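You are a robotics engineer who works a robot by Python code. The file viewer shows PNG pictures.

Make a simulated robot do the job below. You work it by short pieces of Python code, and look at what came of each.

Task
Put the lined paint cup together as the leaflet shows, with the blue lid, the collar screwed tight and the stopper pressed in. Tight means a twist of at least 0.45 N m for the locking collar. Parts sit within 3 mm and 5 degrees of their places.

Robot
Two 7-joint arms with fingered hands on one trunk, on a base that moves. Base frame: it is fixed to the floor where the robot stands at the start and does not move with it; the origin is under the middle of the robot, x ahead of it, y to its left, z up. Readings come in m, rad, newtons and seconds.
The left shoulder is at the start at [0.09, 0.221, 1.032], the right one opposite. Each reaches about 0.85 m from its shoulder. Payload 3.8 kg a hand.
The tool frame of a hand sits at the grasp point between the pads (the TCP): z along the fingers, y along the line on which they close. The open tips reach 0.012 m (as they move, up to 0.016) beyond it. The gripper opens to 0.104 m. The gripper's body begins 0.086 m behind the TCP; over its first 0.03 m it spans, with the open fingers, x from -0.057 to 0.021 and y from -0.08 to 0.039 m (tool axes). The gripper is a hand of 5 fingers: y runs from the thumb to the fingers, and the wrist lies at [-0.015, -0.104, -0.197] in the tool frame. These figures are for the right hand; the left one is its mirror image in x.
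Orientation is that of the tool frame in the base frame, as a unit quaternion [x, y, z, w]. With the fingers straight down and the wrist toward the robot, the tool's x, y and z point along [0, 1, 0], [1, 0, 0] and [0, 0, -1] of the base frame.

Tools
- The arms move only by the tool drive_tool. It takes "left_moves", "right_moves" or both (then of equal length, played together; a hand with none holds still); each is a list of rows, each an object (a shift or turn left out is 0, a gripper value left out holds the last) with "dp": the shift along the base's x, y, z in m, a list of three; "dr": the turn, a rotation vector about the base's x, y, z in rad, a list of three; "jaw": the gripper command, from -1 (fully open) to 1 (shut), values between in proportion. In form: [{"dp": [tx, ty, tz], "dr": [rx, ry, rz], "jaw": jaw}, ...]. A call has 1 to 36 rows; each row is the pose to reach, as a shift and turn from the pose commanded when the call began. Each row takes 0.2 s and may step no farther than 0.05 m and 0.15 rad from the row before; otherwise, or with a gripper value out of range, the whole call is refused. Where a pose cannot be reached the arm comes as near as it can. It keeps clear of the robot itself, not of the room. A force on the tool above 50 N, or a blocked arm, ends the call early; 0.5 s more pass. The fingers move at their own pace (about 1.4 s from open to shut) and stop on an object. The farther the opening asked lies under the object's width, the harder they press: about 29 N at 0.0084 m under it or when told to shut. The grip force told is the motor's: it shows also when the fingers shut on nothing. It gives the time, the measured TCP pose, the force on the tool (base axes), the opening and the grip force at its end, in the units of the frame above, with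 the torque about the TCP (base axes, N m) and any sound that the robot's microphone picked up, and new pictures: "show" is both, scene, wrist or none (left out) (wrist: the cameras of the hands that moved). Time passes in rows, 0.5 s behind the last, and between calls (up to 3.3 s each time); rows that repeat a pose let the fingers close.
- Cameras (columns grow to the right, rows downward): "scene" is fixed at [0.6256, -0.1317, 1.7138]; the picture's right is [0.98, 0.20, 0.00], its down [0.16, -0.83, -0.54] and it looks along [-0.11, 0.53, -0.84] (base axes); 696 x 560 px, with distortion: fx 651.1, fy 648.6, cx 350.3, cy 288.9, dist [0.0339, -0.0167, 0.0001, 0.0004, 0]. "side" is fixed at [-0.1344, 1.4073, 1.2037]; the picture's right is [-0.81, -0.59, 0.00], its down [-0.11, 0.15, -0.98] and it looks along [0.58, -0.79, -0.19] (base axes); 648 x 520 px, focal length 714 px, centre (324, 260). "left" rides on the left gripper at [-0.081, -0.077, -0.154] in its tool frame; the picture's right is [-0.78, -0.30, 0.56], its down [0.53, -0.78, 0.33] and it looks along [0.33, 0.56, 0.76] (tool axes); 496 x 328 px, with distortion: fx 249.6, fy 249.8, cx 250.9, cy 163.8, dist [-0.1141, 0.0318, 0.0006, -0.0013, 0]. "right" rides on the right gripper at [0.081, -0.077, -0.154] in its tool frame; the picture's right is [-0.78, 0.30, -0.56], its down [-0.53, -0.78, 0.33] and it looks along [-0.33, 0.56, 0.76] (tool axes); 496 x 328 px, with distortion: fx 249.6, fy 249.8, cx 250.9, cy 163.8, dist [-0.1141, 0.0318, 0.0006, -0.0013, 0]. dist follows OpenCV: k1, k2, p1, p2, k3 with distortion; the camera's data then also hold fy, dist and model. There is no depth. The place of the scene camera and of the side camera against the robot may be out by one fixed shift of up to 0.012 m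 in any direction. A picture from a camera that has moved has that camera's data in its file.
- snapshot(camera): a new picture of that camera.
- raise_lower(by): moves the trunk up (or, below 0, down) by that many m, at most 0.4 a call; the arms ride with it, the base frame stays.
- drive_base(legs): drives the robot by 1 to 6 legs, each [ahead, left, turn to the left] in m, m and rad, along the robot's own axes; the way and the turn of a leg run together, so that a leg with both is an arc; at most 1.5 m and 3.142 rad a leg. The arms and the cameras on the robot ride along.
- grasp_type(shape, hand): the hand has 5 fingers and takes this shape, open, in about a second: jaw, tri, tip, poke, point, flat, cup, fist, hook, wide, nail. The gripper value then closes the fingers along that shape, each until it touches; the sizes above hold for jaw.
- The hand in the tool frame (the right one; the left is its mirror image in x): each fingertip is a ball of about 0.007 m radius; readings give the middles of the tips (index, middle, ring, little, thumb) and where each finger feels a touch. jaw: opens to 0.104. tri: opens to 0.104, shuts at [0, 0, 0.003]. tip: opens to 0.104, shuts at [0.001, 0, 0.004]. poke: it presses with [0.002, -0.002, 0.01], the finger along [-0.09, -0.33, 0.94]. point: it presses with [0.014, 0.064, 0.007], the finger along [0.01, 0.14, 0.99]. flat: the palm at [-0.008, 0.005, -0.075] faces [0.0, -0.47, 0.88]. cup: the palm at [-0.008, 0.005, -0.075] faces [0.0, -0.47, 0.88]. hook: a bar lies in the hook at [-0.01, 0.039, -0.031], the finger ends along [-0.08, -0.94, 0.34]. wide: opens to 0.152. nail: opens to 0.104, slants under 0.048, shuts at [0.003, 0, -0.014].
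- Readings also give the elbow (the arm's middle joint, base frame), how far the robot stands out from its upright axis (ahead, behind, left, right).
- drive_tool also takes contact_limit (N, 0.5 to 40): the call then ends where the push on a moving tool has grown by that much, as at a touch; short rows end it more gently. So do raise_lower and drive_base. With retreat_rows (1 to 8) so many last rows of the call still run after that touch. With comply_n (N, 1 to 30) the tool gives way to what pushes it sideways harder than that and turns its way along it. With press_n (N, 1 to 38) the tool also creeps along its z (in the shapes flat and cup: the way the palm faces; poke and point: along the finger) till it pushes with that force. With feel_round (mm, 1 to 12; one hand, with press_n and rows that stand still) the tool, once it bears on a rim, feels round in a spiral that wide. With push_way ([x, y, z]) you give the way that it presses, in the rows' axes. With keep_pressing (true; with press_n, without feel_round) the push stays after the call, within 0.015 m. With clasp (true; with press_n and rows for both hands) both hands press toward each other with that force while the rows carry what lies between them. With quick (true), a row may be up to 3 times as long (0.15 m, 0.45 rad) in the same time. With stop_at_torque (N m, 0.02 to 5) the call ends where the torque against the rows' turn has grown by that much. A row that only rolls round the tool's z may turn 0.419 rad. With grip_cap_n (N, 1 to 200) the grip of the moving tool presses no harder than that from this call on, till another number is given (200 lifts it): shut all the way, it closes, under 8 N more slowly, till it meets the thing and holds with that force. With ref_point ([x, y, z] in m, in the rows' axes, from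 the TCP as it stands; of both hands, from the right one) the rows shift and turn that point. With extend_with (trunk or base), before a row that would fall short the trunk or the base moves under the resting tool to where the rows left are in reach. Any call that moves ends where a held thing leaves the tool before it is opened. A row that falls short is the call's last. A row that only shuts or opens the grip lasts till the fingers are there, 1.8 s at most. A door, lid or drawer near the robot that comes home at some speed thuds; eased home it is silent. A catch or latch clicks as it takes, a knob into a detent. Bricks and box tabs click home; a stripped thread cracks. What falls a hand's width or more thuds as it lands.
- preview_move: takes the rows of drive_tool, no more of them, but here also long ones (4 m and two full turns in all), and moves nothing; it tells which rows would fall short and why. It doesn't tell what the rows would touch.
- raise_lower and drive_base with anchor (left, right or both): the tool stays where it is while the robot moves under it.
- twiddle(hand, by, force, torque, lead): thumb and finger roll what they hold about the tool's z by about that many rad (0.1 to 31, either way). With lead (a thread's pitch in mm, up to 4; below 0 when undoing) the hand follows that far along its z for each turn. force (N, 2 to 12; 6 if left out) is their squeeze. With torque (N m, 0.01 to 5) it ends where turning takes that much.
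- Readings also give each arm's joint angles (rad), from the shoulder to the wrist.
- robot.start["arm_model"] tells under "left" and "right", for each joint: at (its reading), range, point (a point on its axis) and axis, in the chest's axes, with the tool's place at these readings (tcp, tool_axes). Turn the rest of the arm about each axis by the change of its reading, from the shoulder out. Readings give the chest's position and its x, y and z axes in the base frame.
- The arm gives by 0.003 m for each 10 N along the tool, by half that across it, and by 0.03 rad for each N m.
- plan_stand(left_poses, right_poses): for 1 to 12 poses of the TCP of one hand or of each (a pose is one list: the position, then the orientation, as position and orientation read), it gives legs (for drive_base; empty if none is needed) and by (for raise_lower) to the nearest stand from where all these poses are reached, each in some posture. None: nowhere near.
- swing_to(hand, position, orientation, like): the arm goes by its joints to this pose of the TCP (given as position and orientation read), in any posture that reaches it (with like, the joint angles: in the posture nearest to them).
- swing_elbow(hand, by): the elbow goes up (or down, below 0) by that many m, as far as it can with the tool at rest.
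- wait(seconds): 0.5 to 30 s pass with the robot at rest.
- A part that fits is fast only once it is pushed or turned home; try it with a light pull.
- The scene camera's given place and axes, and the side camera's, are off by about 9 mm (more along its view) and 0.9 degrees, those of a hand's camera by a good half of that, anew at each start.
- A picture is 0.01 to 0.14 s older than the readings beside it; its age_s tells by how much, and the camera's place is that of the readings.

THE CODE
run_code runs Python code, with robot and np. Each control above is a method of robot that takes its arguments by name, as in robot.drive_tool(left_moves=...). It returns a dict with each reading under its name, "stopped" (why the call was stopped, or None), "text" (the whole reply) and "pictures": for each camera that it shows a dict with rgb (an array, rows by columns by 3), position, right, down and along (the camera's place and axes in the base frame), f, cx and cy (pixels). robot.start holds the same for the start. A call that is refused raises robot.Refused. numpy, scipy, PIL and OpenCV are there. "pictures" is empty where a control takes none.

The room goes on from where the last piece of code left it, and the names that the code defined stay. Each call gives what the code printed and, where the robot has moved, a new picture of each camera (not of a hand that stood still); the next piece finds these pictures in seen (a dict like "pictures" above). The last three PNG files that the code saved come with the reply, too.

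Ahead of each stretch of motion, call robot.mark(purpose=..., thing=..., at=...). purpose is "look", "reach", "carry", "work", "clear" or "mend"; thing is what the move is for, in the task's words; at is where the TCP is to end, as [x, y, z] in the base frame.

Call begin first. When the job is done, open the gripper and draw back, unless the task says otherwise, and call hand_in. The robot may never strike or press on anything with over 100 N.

Request:
begin()

```text
The code runs in /workdir/runs/start0.
clock: 0.0
left_position: [0.3799, 0.3562, 1.0711]
left_orientation: [0.707, 0.707, 0.0, 0.0]
left_force: [0.7, -0.1, 0.1]
left_wrist_torque: [0.0, -0.01, -0.01]
left_gripper_width: 0.1035
left_grip_force: 0.0
left_shape: jaw
left_fingertips: [[-0.0055, 0.0582, 0.0028], [0.0104, 0.059, 0.005], [0.0281, 0.0594, 0.0], [0.0429, 0.0564, -0.0192], [0.0005, -0.0594, 0.0024]]
left_joint angles: [0.583, 1.421, 0.663, 2.201, 1.639, -1.904, 0.569]
left_elbow: [0.1197, 0.5121, 1.0138]
right_position: [0.4599, 0.0418, 1.1067]
right_orientation: [0.707, 0.707, 0.0, 0.0]
right_force: [0.0, -0.4, 0.0]
right_wrist_torque: [0.02, -0.01, 0.01]
right_gripper_width: 0.1037
right_grip_force: 0.1
right_shape: jaw
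right_fingertips: [[0.0058, 0.0572, 0.0032], [-0.011, 0.0593, 0.0045], [-0.0275, 0.0598, -0.0001], [-0.0431, 0.0567, -0.0185], [-0.0002, -0.0593, 0.0014]]
right_joint angles: [2.204, 0.223, -1.089, 1.703, -1.829, 2.004, -1.791]
right_elbow: [0.3594, -0.2595, 1.1458]
trunk travel left (down, up): [-0.125, 0.331]
robot x, y, heading: [0.0, 0.0004, 0.0]
stands out: [0.536, 0.316, 0.582, 0.327]
chest position: [0.0525, 0.0006, 1.0436]
chest axes: [[0.9593, 0.0, -0.2825], [0.0, 1.0, -0.0001], [0.2825, 0.0001, 0.9593]]
at 0 s; pictures: scene, right, left, side
```

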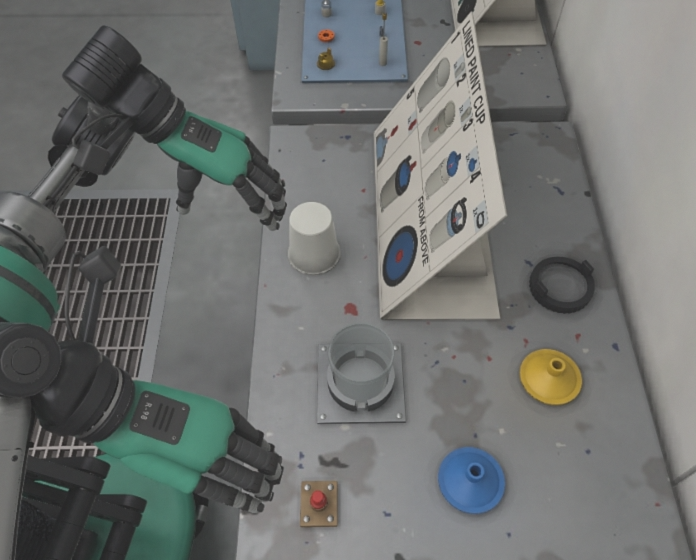

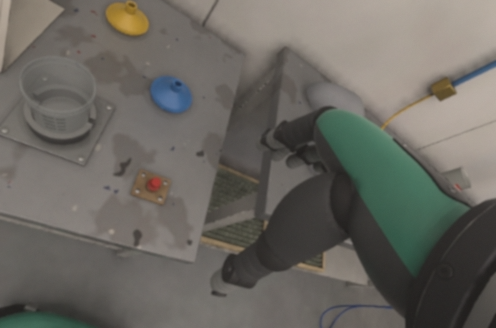

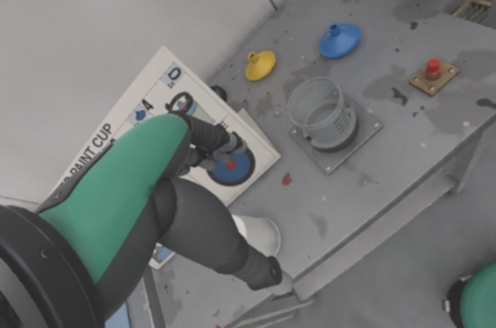

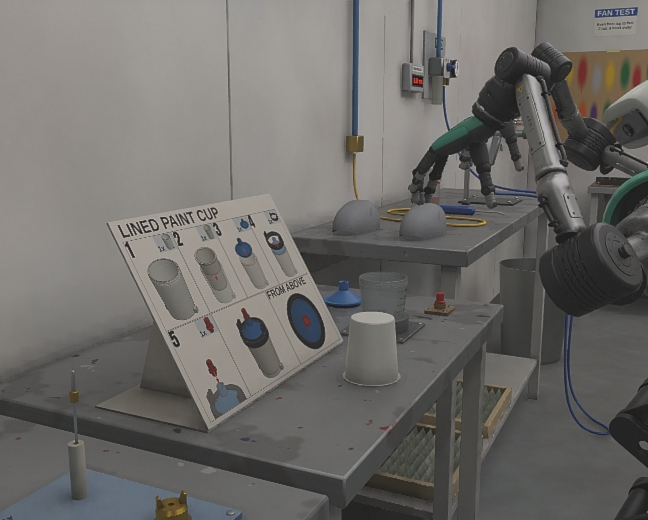

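```python
import numpy as np, cv2
from PIL import Image
print(robot.start.keys())
P=robot.start['pictures']
for k,v in P.items():
    print(k,{a:(b if a!='rgb' else b.shape) for a,b in v.items()})
def crop(rgb,box,s,name):
    im=Image.fromarray(rgb).crop(box); im=im.resize((int(im.width*s),int(im.height*s)),Image.LANCZOS); im.save(name); return im
crop(P['side']['rgb'],(95,185,355,440),4,'a.png')
crop(P['scene']['rgb'],(360,0,520,330),4,'b.png')
print(robot.start['arm_model'])
```

```text
dict_keys(['stopped', 'text', 'clock', 'left_position', 'left_orientation', 'left_force', 'left_wrist_torque', 'left_gripper_width', 'left_grip_force', 'left_shape', 'left_fingertips', 'left_joint angles', 'left_elbow', 'right_position', 'right_orientation', 'right_force', 'right_wrist_torque', 'right_gripper_width', 'right_grip_force', 'right_shape', 'right_fingertips', 'right_joint angles', 'right_elbow', 'trunk travel left (down, up)', 'robot x, y, heading', 'stands out', 'chest position', 'chest axes', 'pictures', 'arm_model'])
scene {'position': array([ 0.6256, -0.1317,  1.7138]), 'right': array([0.9808, 0.195 , 0.    ]), 'down': array([ 0.1641, -0.8254, -0.5401]), 'along': array([-0.1053,  0.5298, -0.8416]), 'f': 651.1, 'cx': 350.3, 'cy': 288.9, 'fy': 648.6, 'dist': array([ 0.0339, -0.0167,  0.0001,  0.0004,  0.    ]), 'model': 'radial', 'age_s': 0.064, 'rgb': (560, 696, 3)}
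right {'position': array([0.3812, 0.1221, 1.2621]), 'right': array([ 0.2962, -0.7758,  0.5572]), 'down': array([-0.7765, -0.5353, -0.3324]), 'along': array([ 0.5561, -0.3341, -0.761 ]), 'f': 249.6, 'cx': 250.9, 'cy': 163.8, 'fy': 249.8, 'dist': array([-0.1141,  0.0318,  0.0006, -0.0013,  0.    ]), 'model': 'radial', 'age_s': 0.036, 'rgb': (328, 496, 3)}
left {'position': array([0.3029, 0.2738, 1.2236]), 'right': array([-0.2957, -0.7768, -0.556 ]), 'down': array([-0.7762,  0.5347, -0.3342]), 'along': array([ 0.5568,  0.3328, -0.7611]), 'f': 249.6, 'cx': 250.9, 'cy': 163.8, 'fy': 249.8, 'dist': array([-0.1141,  0.0318,  0.0006, -0.0013,  0.    ]), 'model': 'radial', 'age_s': 0.027, 'rgb': (328, 496, 3)}
side {'position': array([-0.1344,  1.4073,  1.2037]), 'right': array([-0.8075, -0.5899,  0.    ]), 'down': array([-0.112 ,  0.1534, -0.9818]), 'along': array([ 0.5791, -0.7928, -0.1899]), 'f': 714.3, 'cx': 324.0, 'cy': 260.0, 'age_s': 0.084, 'rgb': (520, 648, 3)}
{'left': {'at': [0.58207, 1.42035, 0.66323, 2.20156, 1.63904, -1.90346, 0.56828], 'range': [[-1.15192, 2.96706], [-0.40143, 2.56563], [-2.56563, 2.56563], [0.03491, 2.51327], [-2.86234, 2.86234], [-2.00713, 2.00713], [-3.00197, 3.00197]], 'point': [[0.0396, 0.152, 0.0002], [0.0396, 0.221, 0.0002], [0.0469, 0.3076, -0.0107], [0.0733, 0.5124, -0.0084], [0.1032, 0.4843, 0.0926], [0.1506, 0.3708, 0.2786], [0.1947, 0.3708, 0.2459]], 'axis': [[0.0, -1.0, -0.0001], [0.8351, 0.0, 0.55], [-0.0824, -0.9887, 0.125], [0.9427, -0.118, -0.3121], [-0.2125, 0.5087, -0.8343], [-0.3209, -0.8428, -0.4321], [-0.8029, 0.0001, 0.5961]], 'slides': [False, False, False, False, False, False, False], 'tcp': [0.3065, 0.3558, 0.1189], 'tool_axes': [[0.0002, 1.0, 0.0], [0.9593, -0.0002, 0.2825], [0.2825, 0.0, -0.9593]]}, 'right': {'at': [2.20487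, 0.22393, -1.08926, 1.70327, -1.82963, 2.00346, -1.79053], 'range': [[-1.15192, 2.96706], [-0.40143, 2.56563], [-2.56563, 2.56563], [0.03491, 2.51327], [-2.86234, 2.86234], [-2.00713, 2.00713], [-3.00197, 3.00197]], 'point': [[0.0396, -0.1522, 0.0002], [0.0397, -0.2212, 0.0002], [0.1085, -0.2407, 0.0508], [0.2655, -0.2605, 0.1834], [0.2652, -0.1707, 0.2452], [0.2164, 0.0269, 0.3364], [0.2605, 0.0269, 0.3036]], 'axis': [[0.0, -1.0, -0.0001], [0.5927, 0.0001, -0.8054], [0.7853, -0.2221, 0.5779], [-0.6081, -0.4516, 0.6529], [-0.2187, 0.8859, 0.4091], [-0.582, 0.2181, -0.7834], [0.8027, 0.0002, -0.5964]], 'slides': [False, False, False, False, False, False, False], 'tcp': [0.3723, 0.042, 0.1767], 'tool_axes': [[-0.0001, 1.0, 0.0002], [0.9594, 0.0, 0.2822], [0.2822, 0.0002, -0.9594]]}}
at 0 s; pictures: a.png, b.png
```

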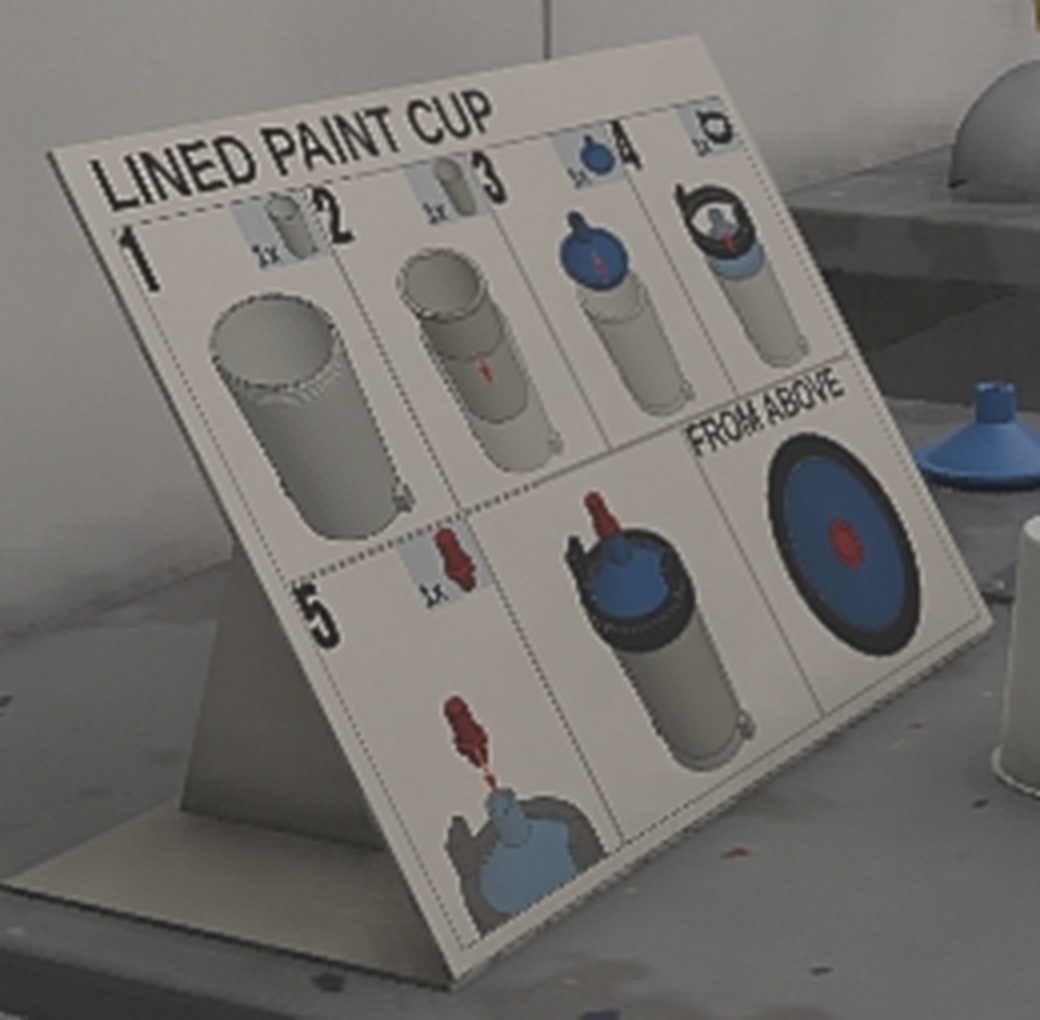

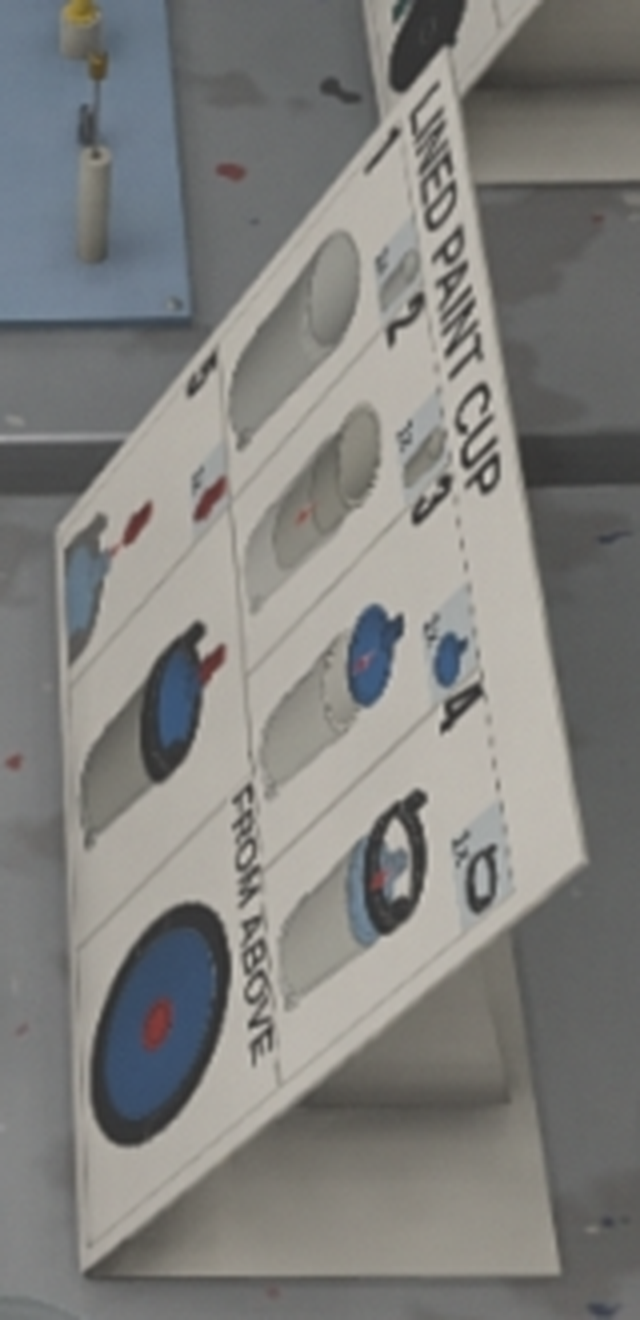

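```python
def avg(cam,n=6):
    L=[]
    for i in range(n):
        r=robot.snapshot(camera=cam)
        p=r['pictures'][cam]; L.append(p['rgb'].astype(np.float32))
    p=dict(p); p['rgb']=np.clip(np.mean(L,0),0,255).astype(np.uint8); p['noise']=float(np.std(L[0]-L[-1]))
    return p
S0=avg('scene'); D0=avg('side'); R0=avg('right'); L0=avg('left')
print(S0['noise'],D0['noise'],R0['noise'],L0['noise'])
src=np.float32([[107.5,223],[269,194],[343,341],[208.5,430]])
dst=np.float32([[0,0],[1200,0],[1200,850],[0,850]])
H=cv2.getPerspectiveTransform(src,dst)
Image.fromarray(cv2.warpPerspective(D0['rgb'],H,(1200,850),flags=cv2.INTER_CUBIC)).save('a.png')
crop(S0['rgb'],(270,180,620,550),3,'b.png')
crop(D0['rgb'],(310,255,470,400),7,'c.png')
```

```text
1.0972431898117065 1.081127643585205 1.1482878923416138 3.8970773220062256
at 0 s; pictures: a.png, b.png, c.png
```

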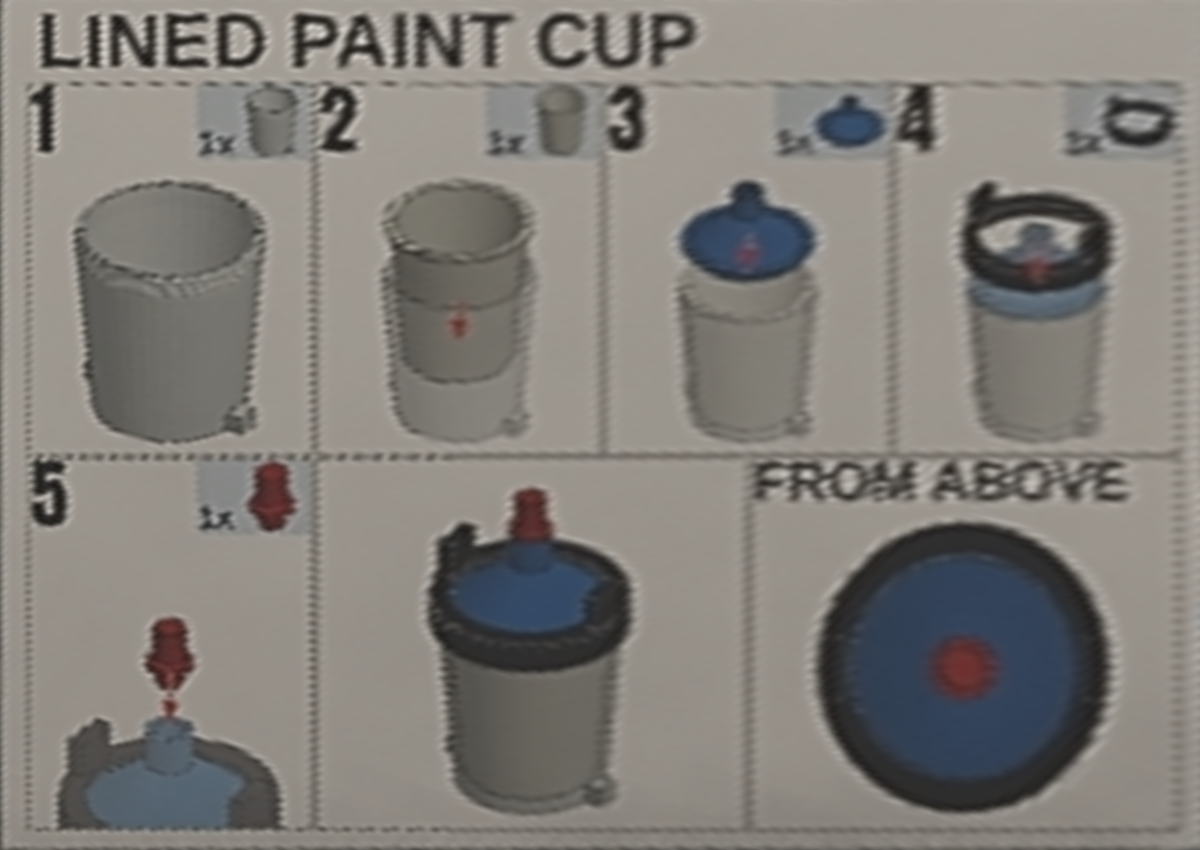

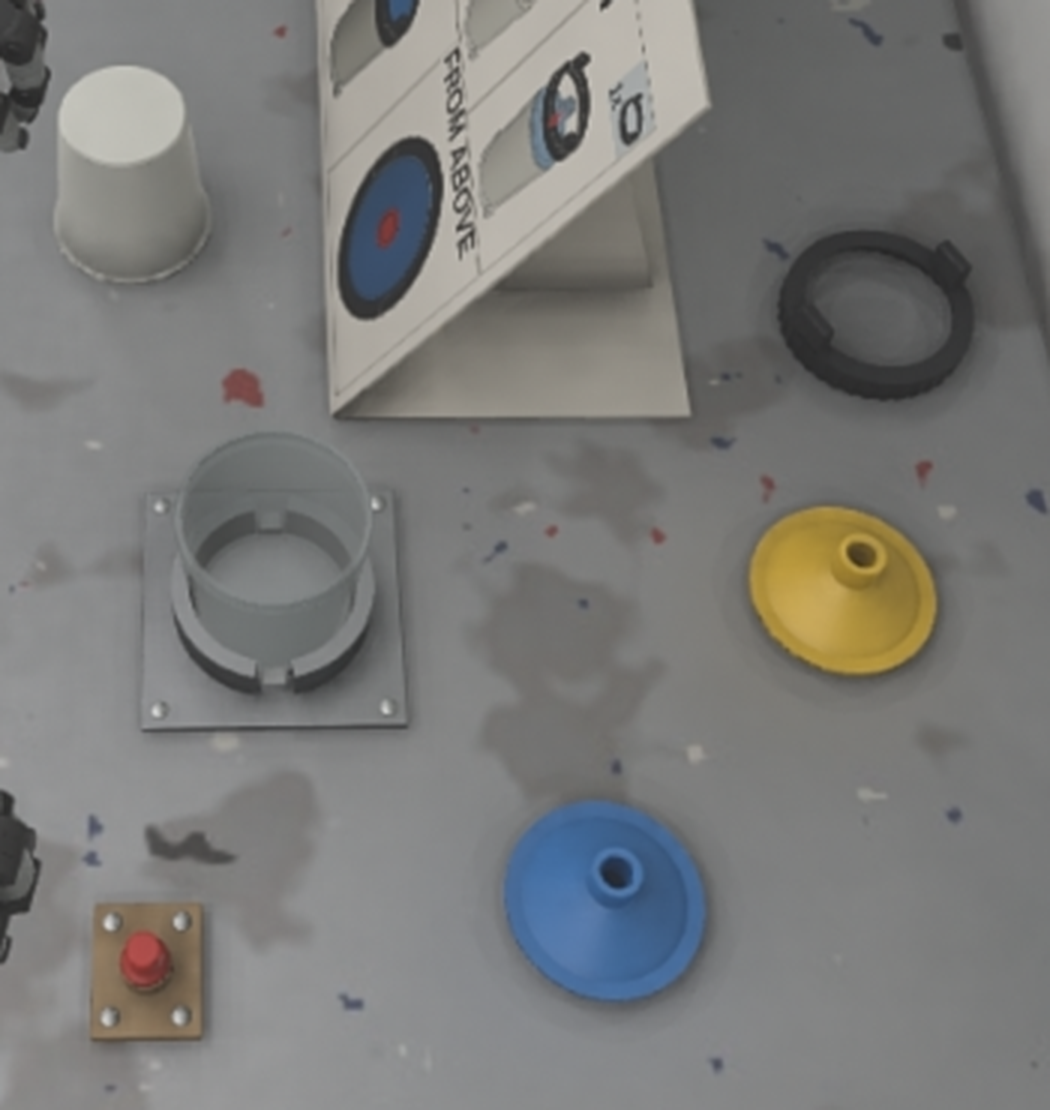

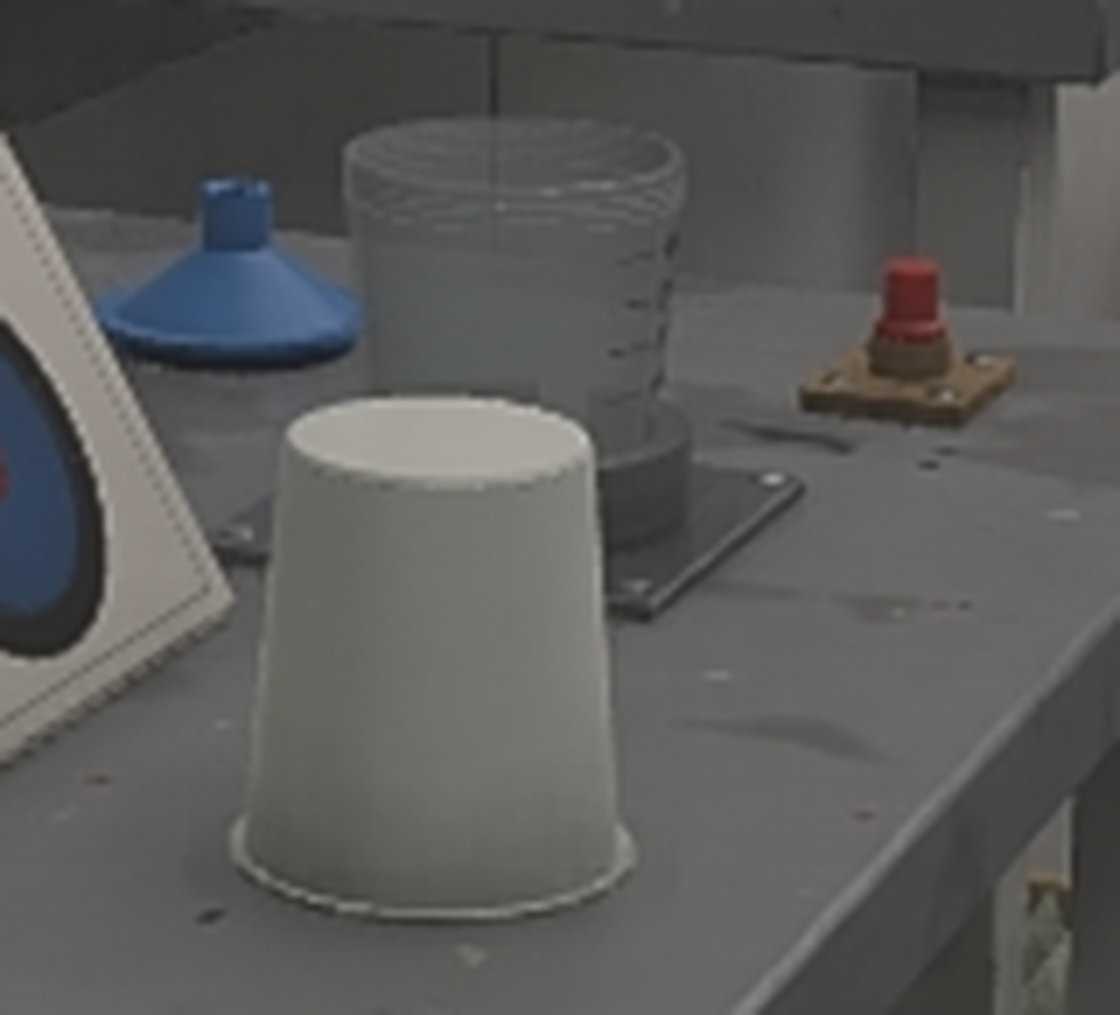

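```python
from PIL import ImageDraw
def gcrop(rgb,box,s,name,step=10,gain=1.0,pts=None):
    a=np.clip(rgb.astype(float)*gain,0,255).astype(np.uint8)
    im=Image.fromarray(a).crop(box); im=im.resize((int(im.width*s),int(im.height*s)),Image.BICUBIC)
    d=ImageDraw.Draw(im)
    # pixel centre coordinates: pixel u -> (u-box0+0.5)*s
    for u in range((box[0]//step+1)*step,box[2],step):
        x=(u-box[0]+0.5)*s; d.line([x,0,x,8],fill=(255,255,0)); d.text((x+2,8),str(u),fill=(255,255,0))
        for v in range((box[1]//step+1)*step,box[3],step):
            y=(v-box[1]+0.5)*s; d.point([x,y],fill=(0,255,255)); d.point([x+1,y],fill=(0,255,255))
    for v in range((box[1]//step+1)*step,box[3],step):
        y=(v-box[1]+0.5)*s; d.line([0,y,8,y],fill=(255,255,0)); d.text((10,y-5),str(v),fill=(255,255,0))
    if pts is not None:
        for (u,v) in pts:
            x=(u-box[0]+0.5)*s; y=(v-box[1]+0.5)*s; d.ellipse([x-1.2,y-1.2,x+1.2,y+1.2],fill=(255,0,255))
    im.save(name); return im
gcrop(R0['rgb'],(0,0,250,270),5,'a.png',gain=1.3)
gcrop(L0['rgb'],(220,10,496,270),5,'b.png',gain=1.3)
gcrop(S0['rgb'],(280,300,520,540),5,'c.png',gain=1.2)
```

```text
at 0 s; pictures: a.png, b.png, c.png
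```

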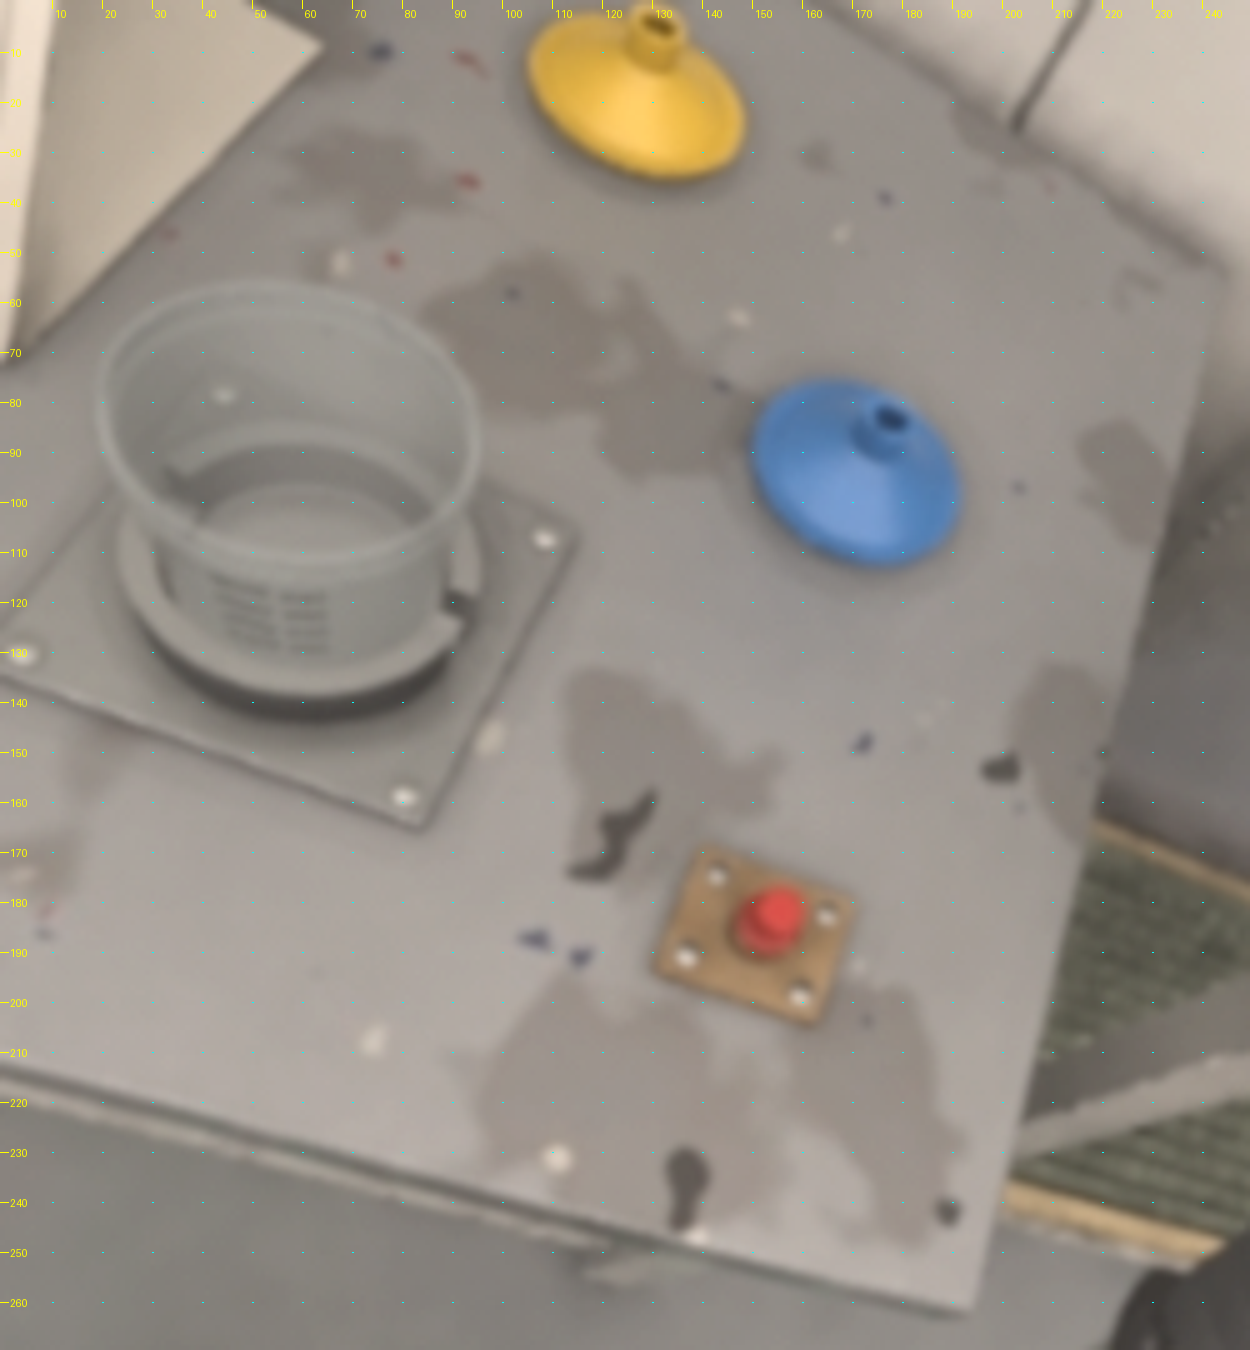

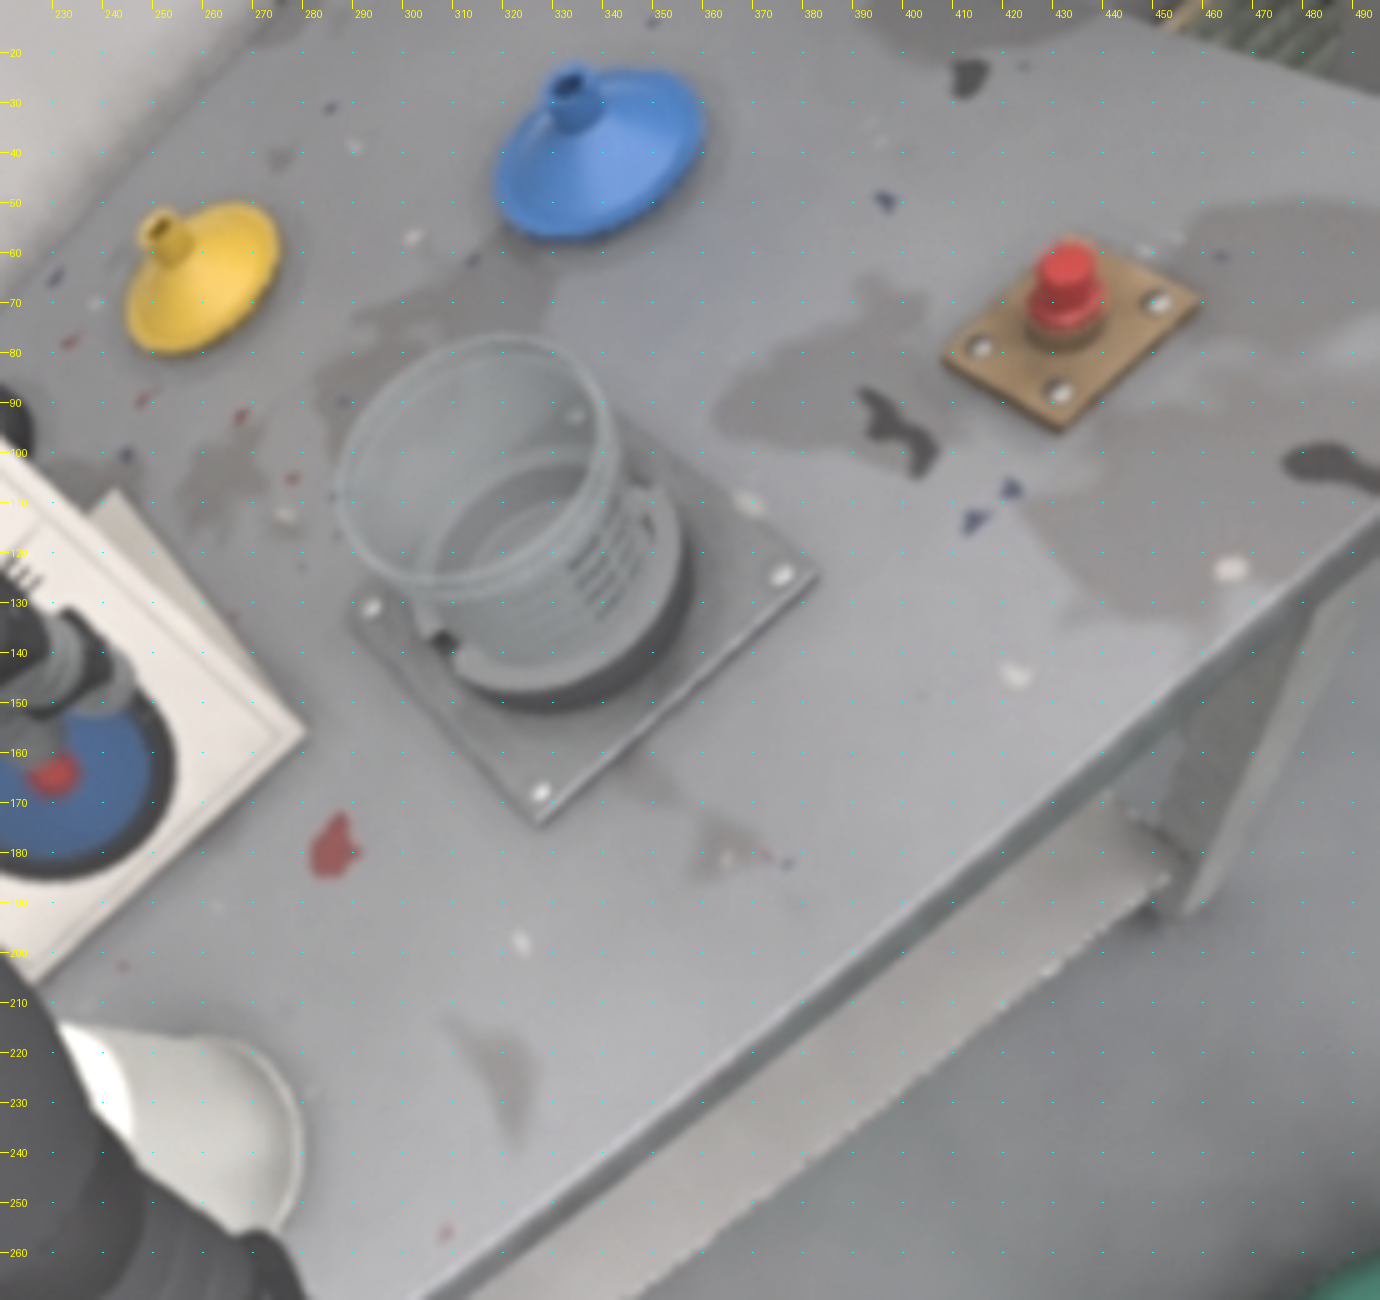

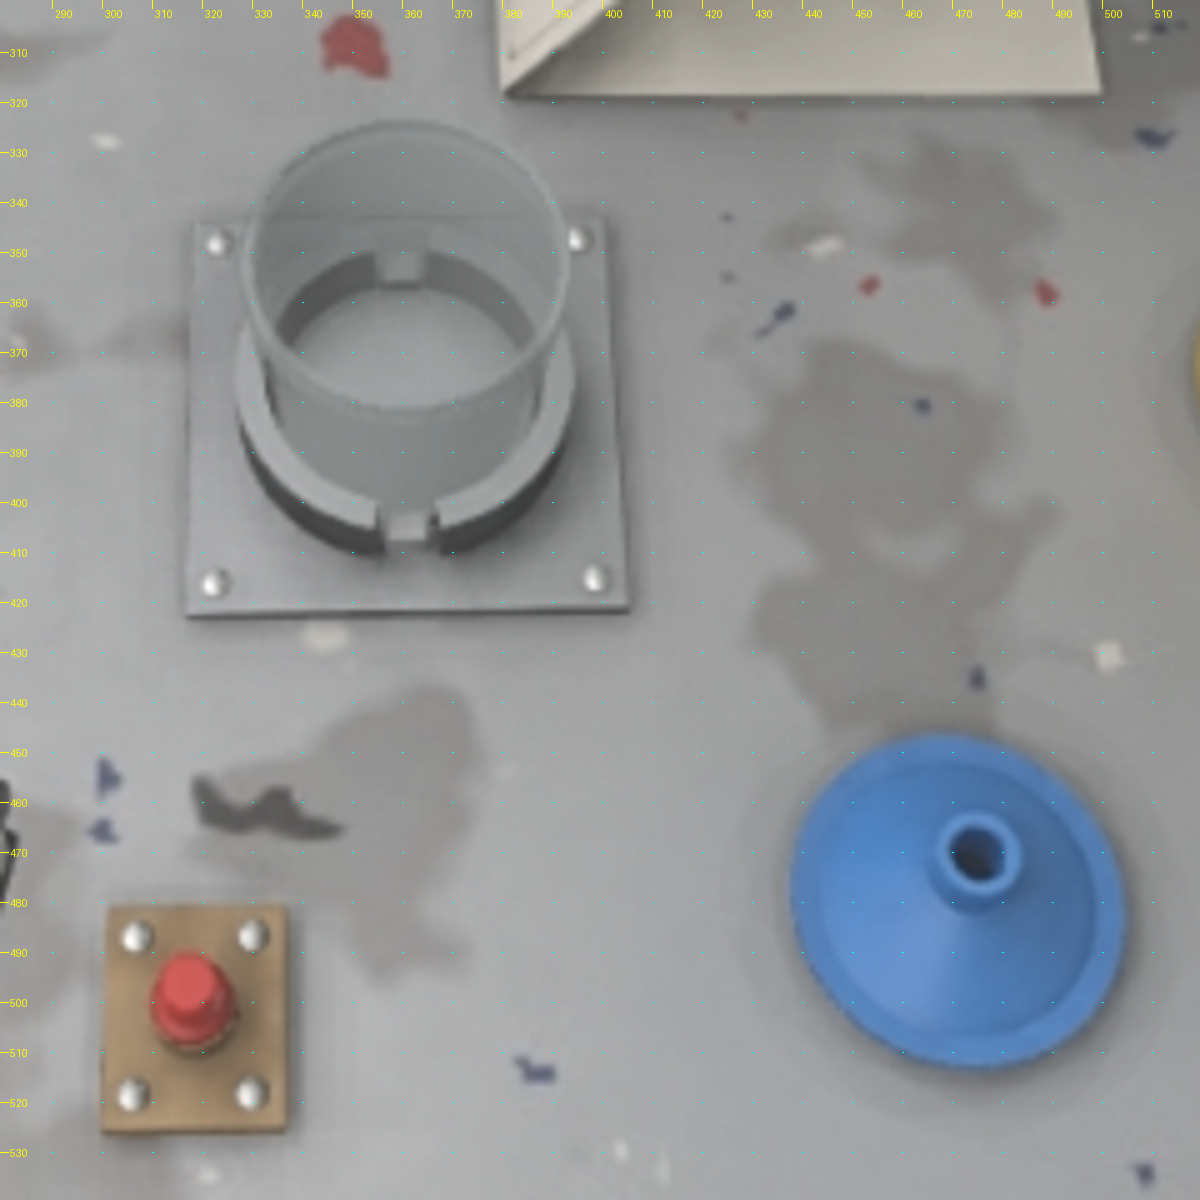

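```python
gcrop(D0['rgb'],(310,260,510,440),6,'a.png',gain=1.6)
gcrop(S0['rgb'],(160,110,400,330),5,'b.png',gain=1.2)
gcrop(S0['rgb'],(480,200,660,420),6,'c.png',gain=1.7)
```

```text
at 0 s; pictures: a.png, b.png, c.png
```

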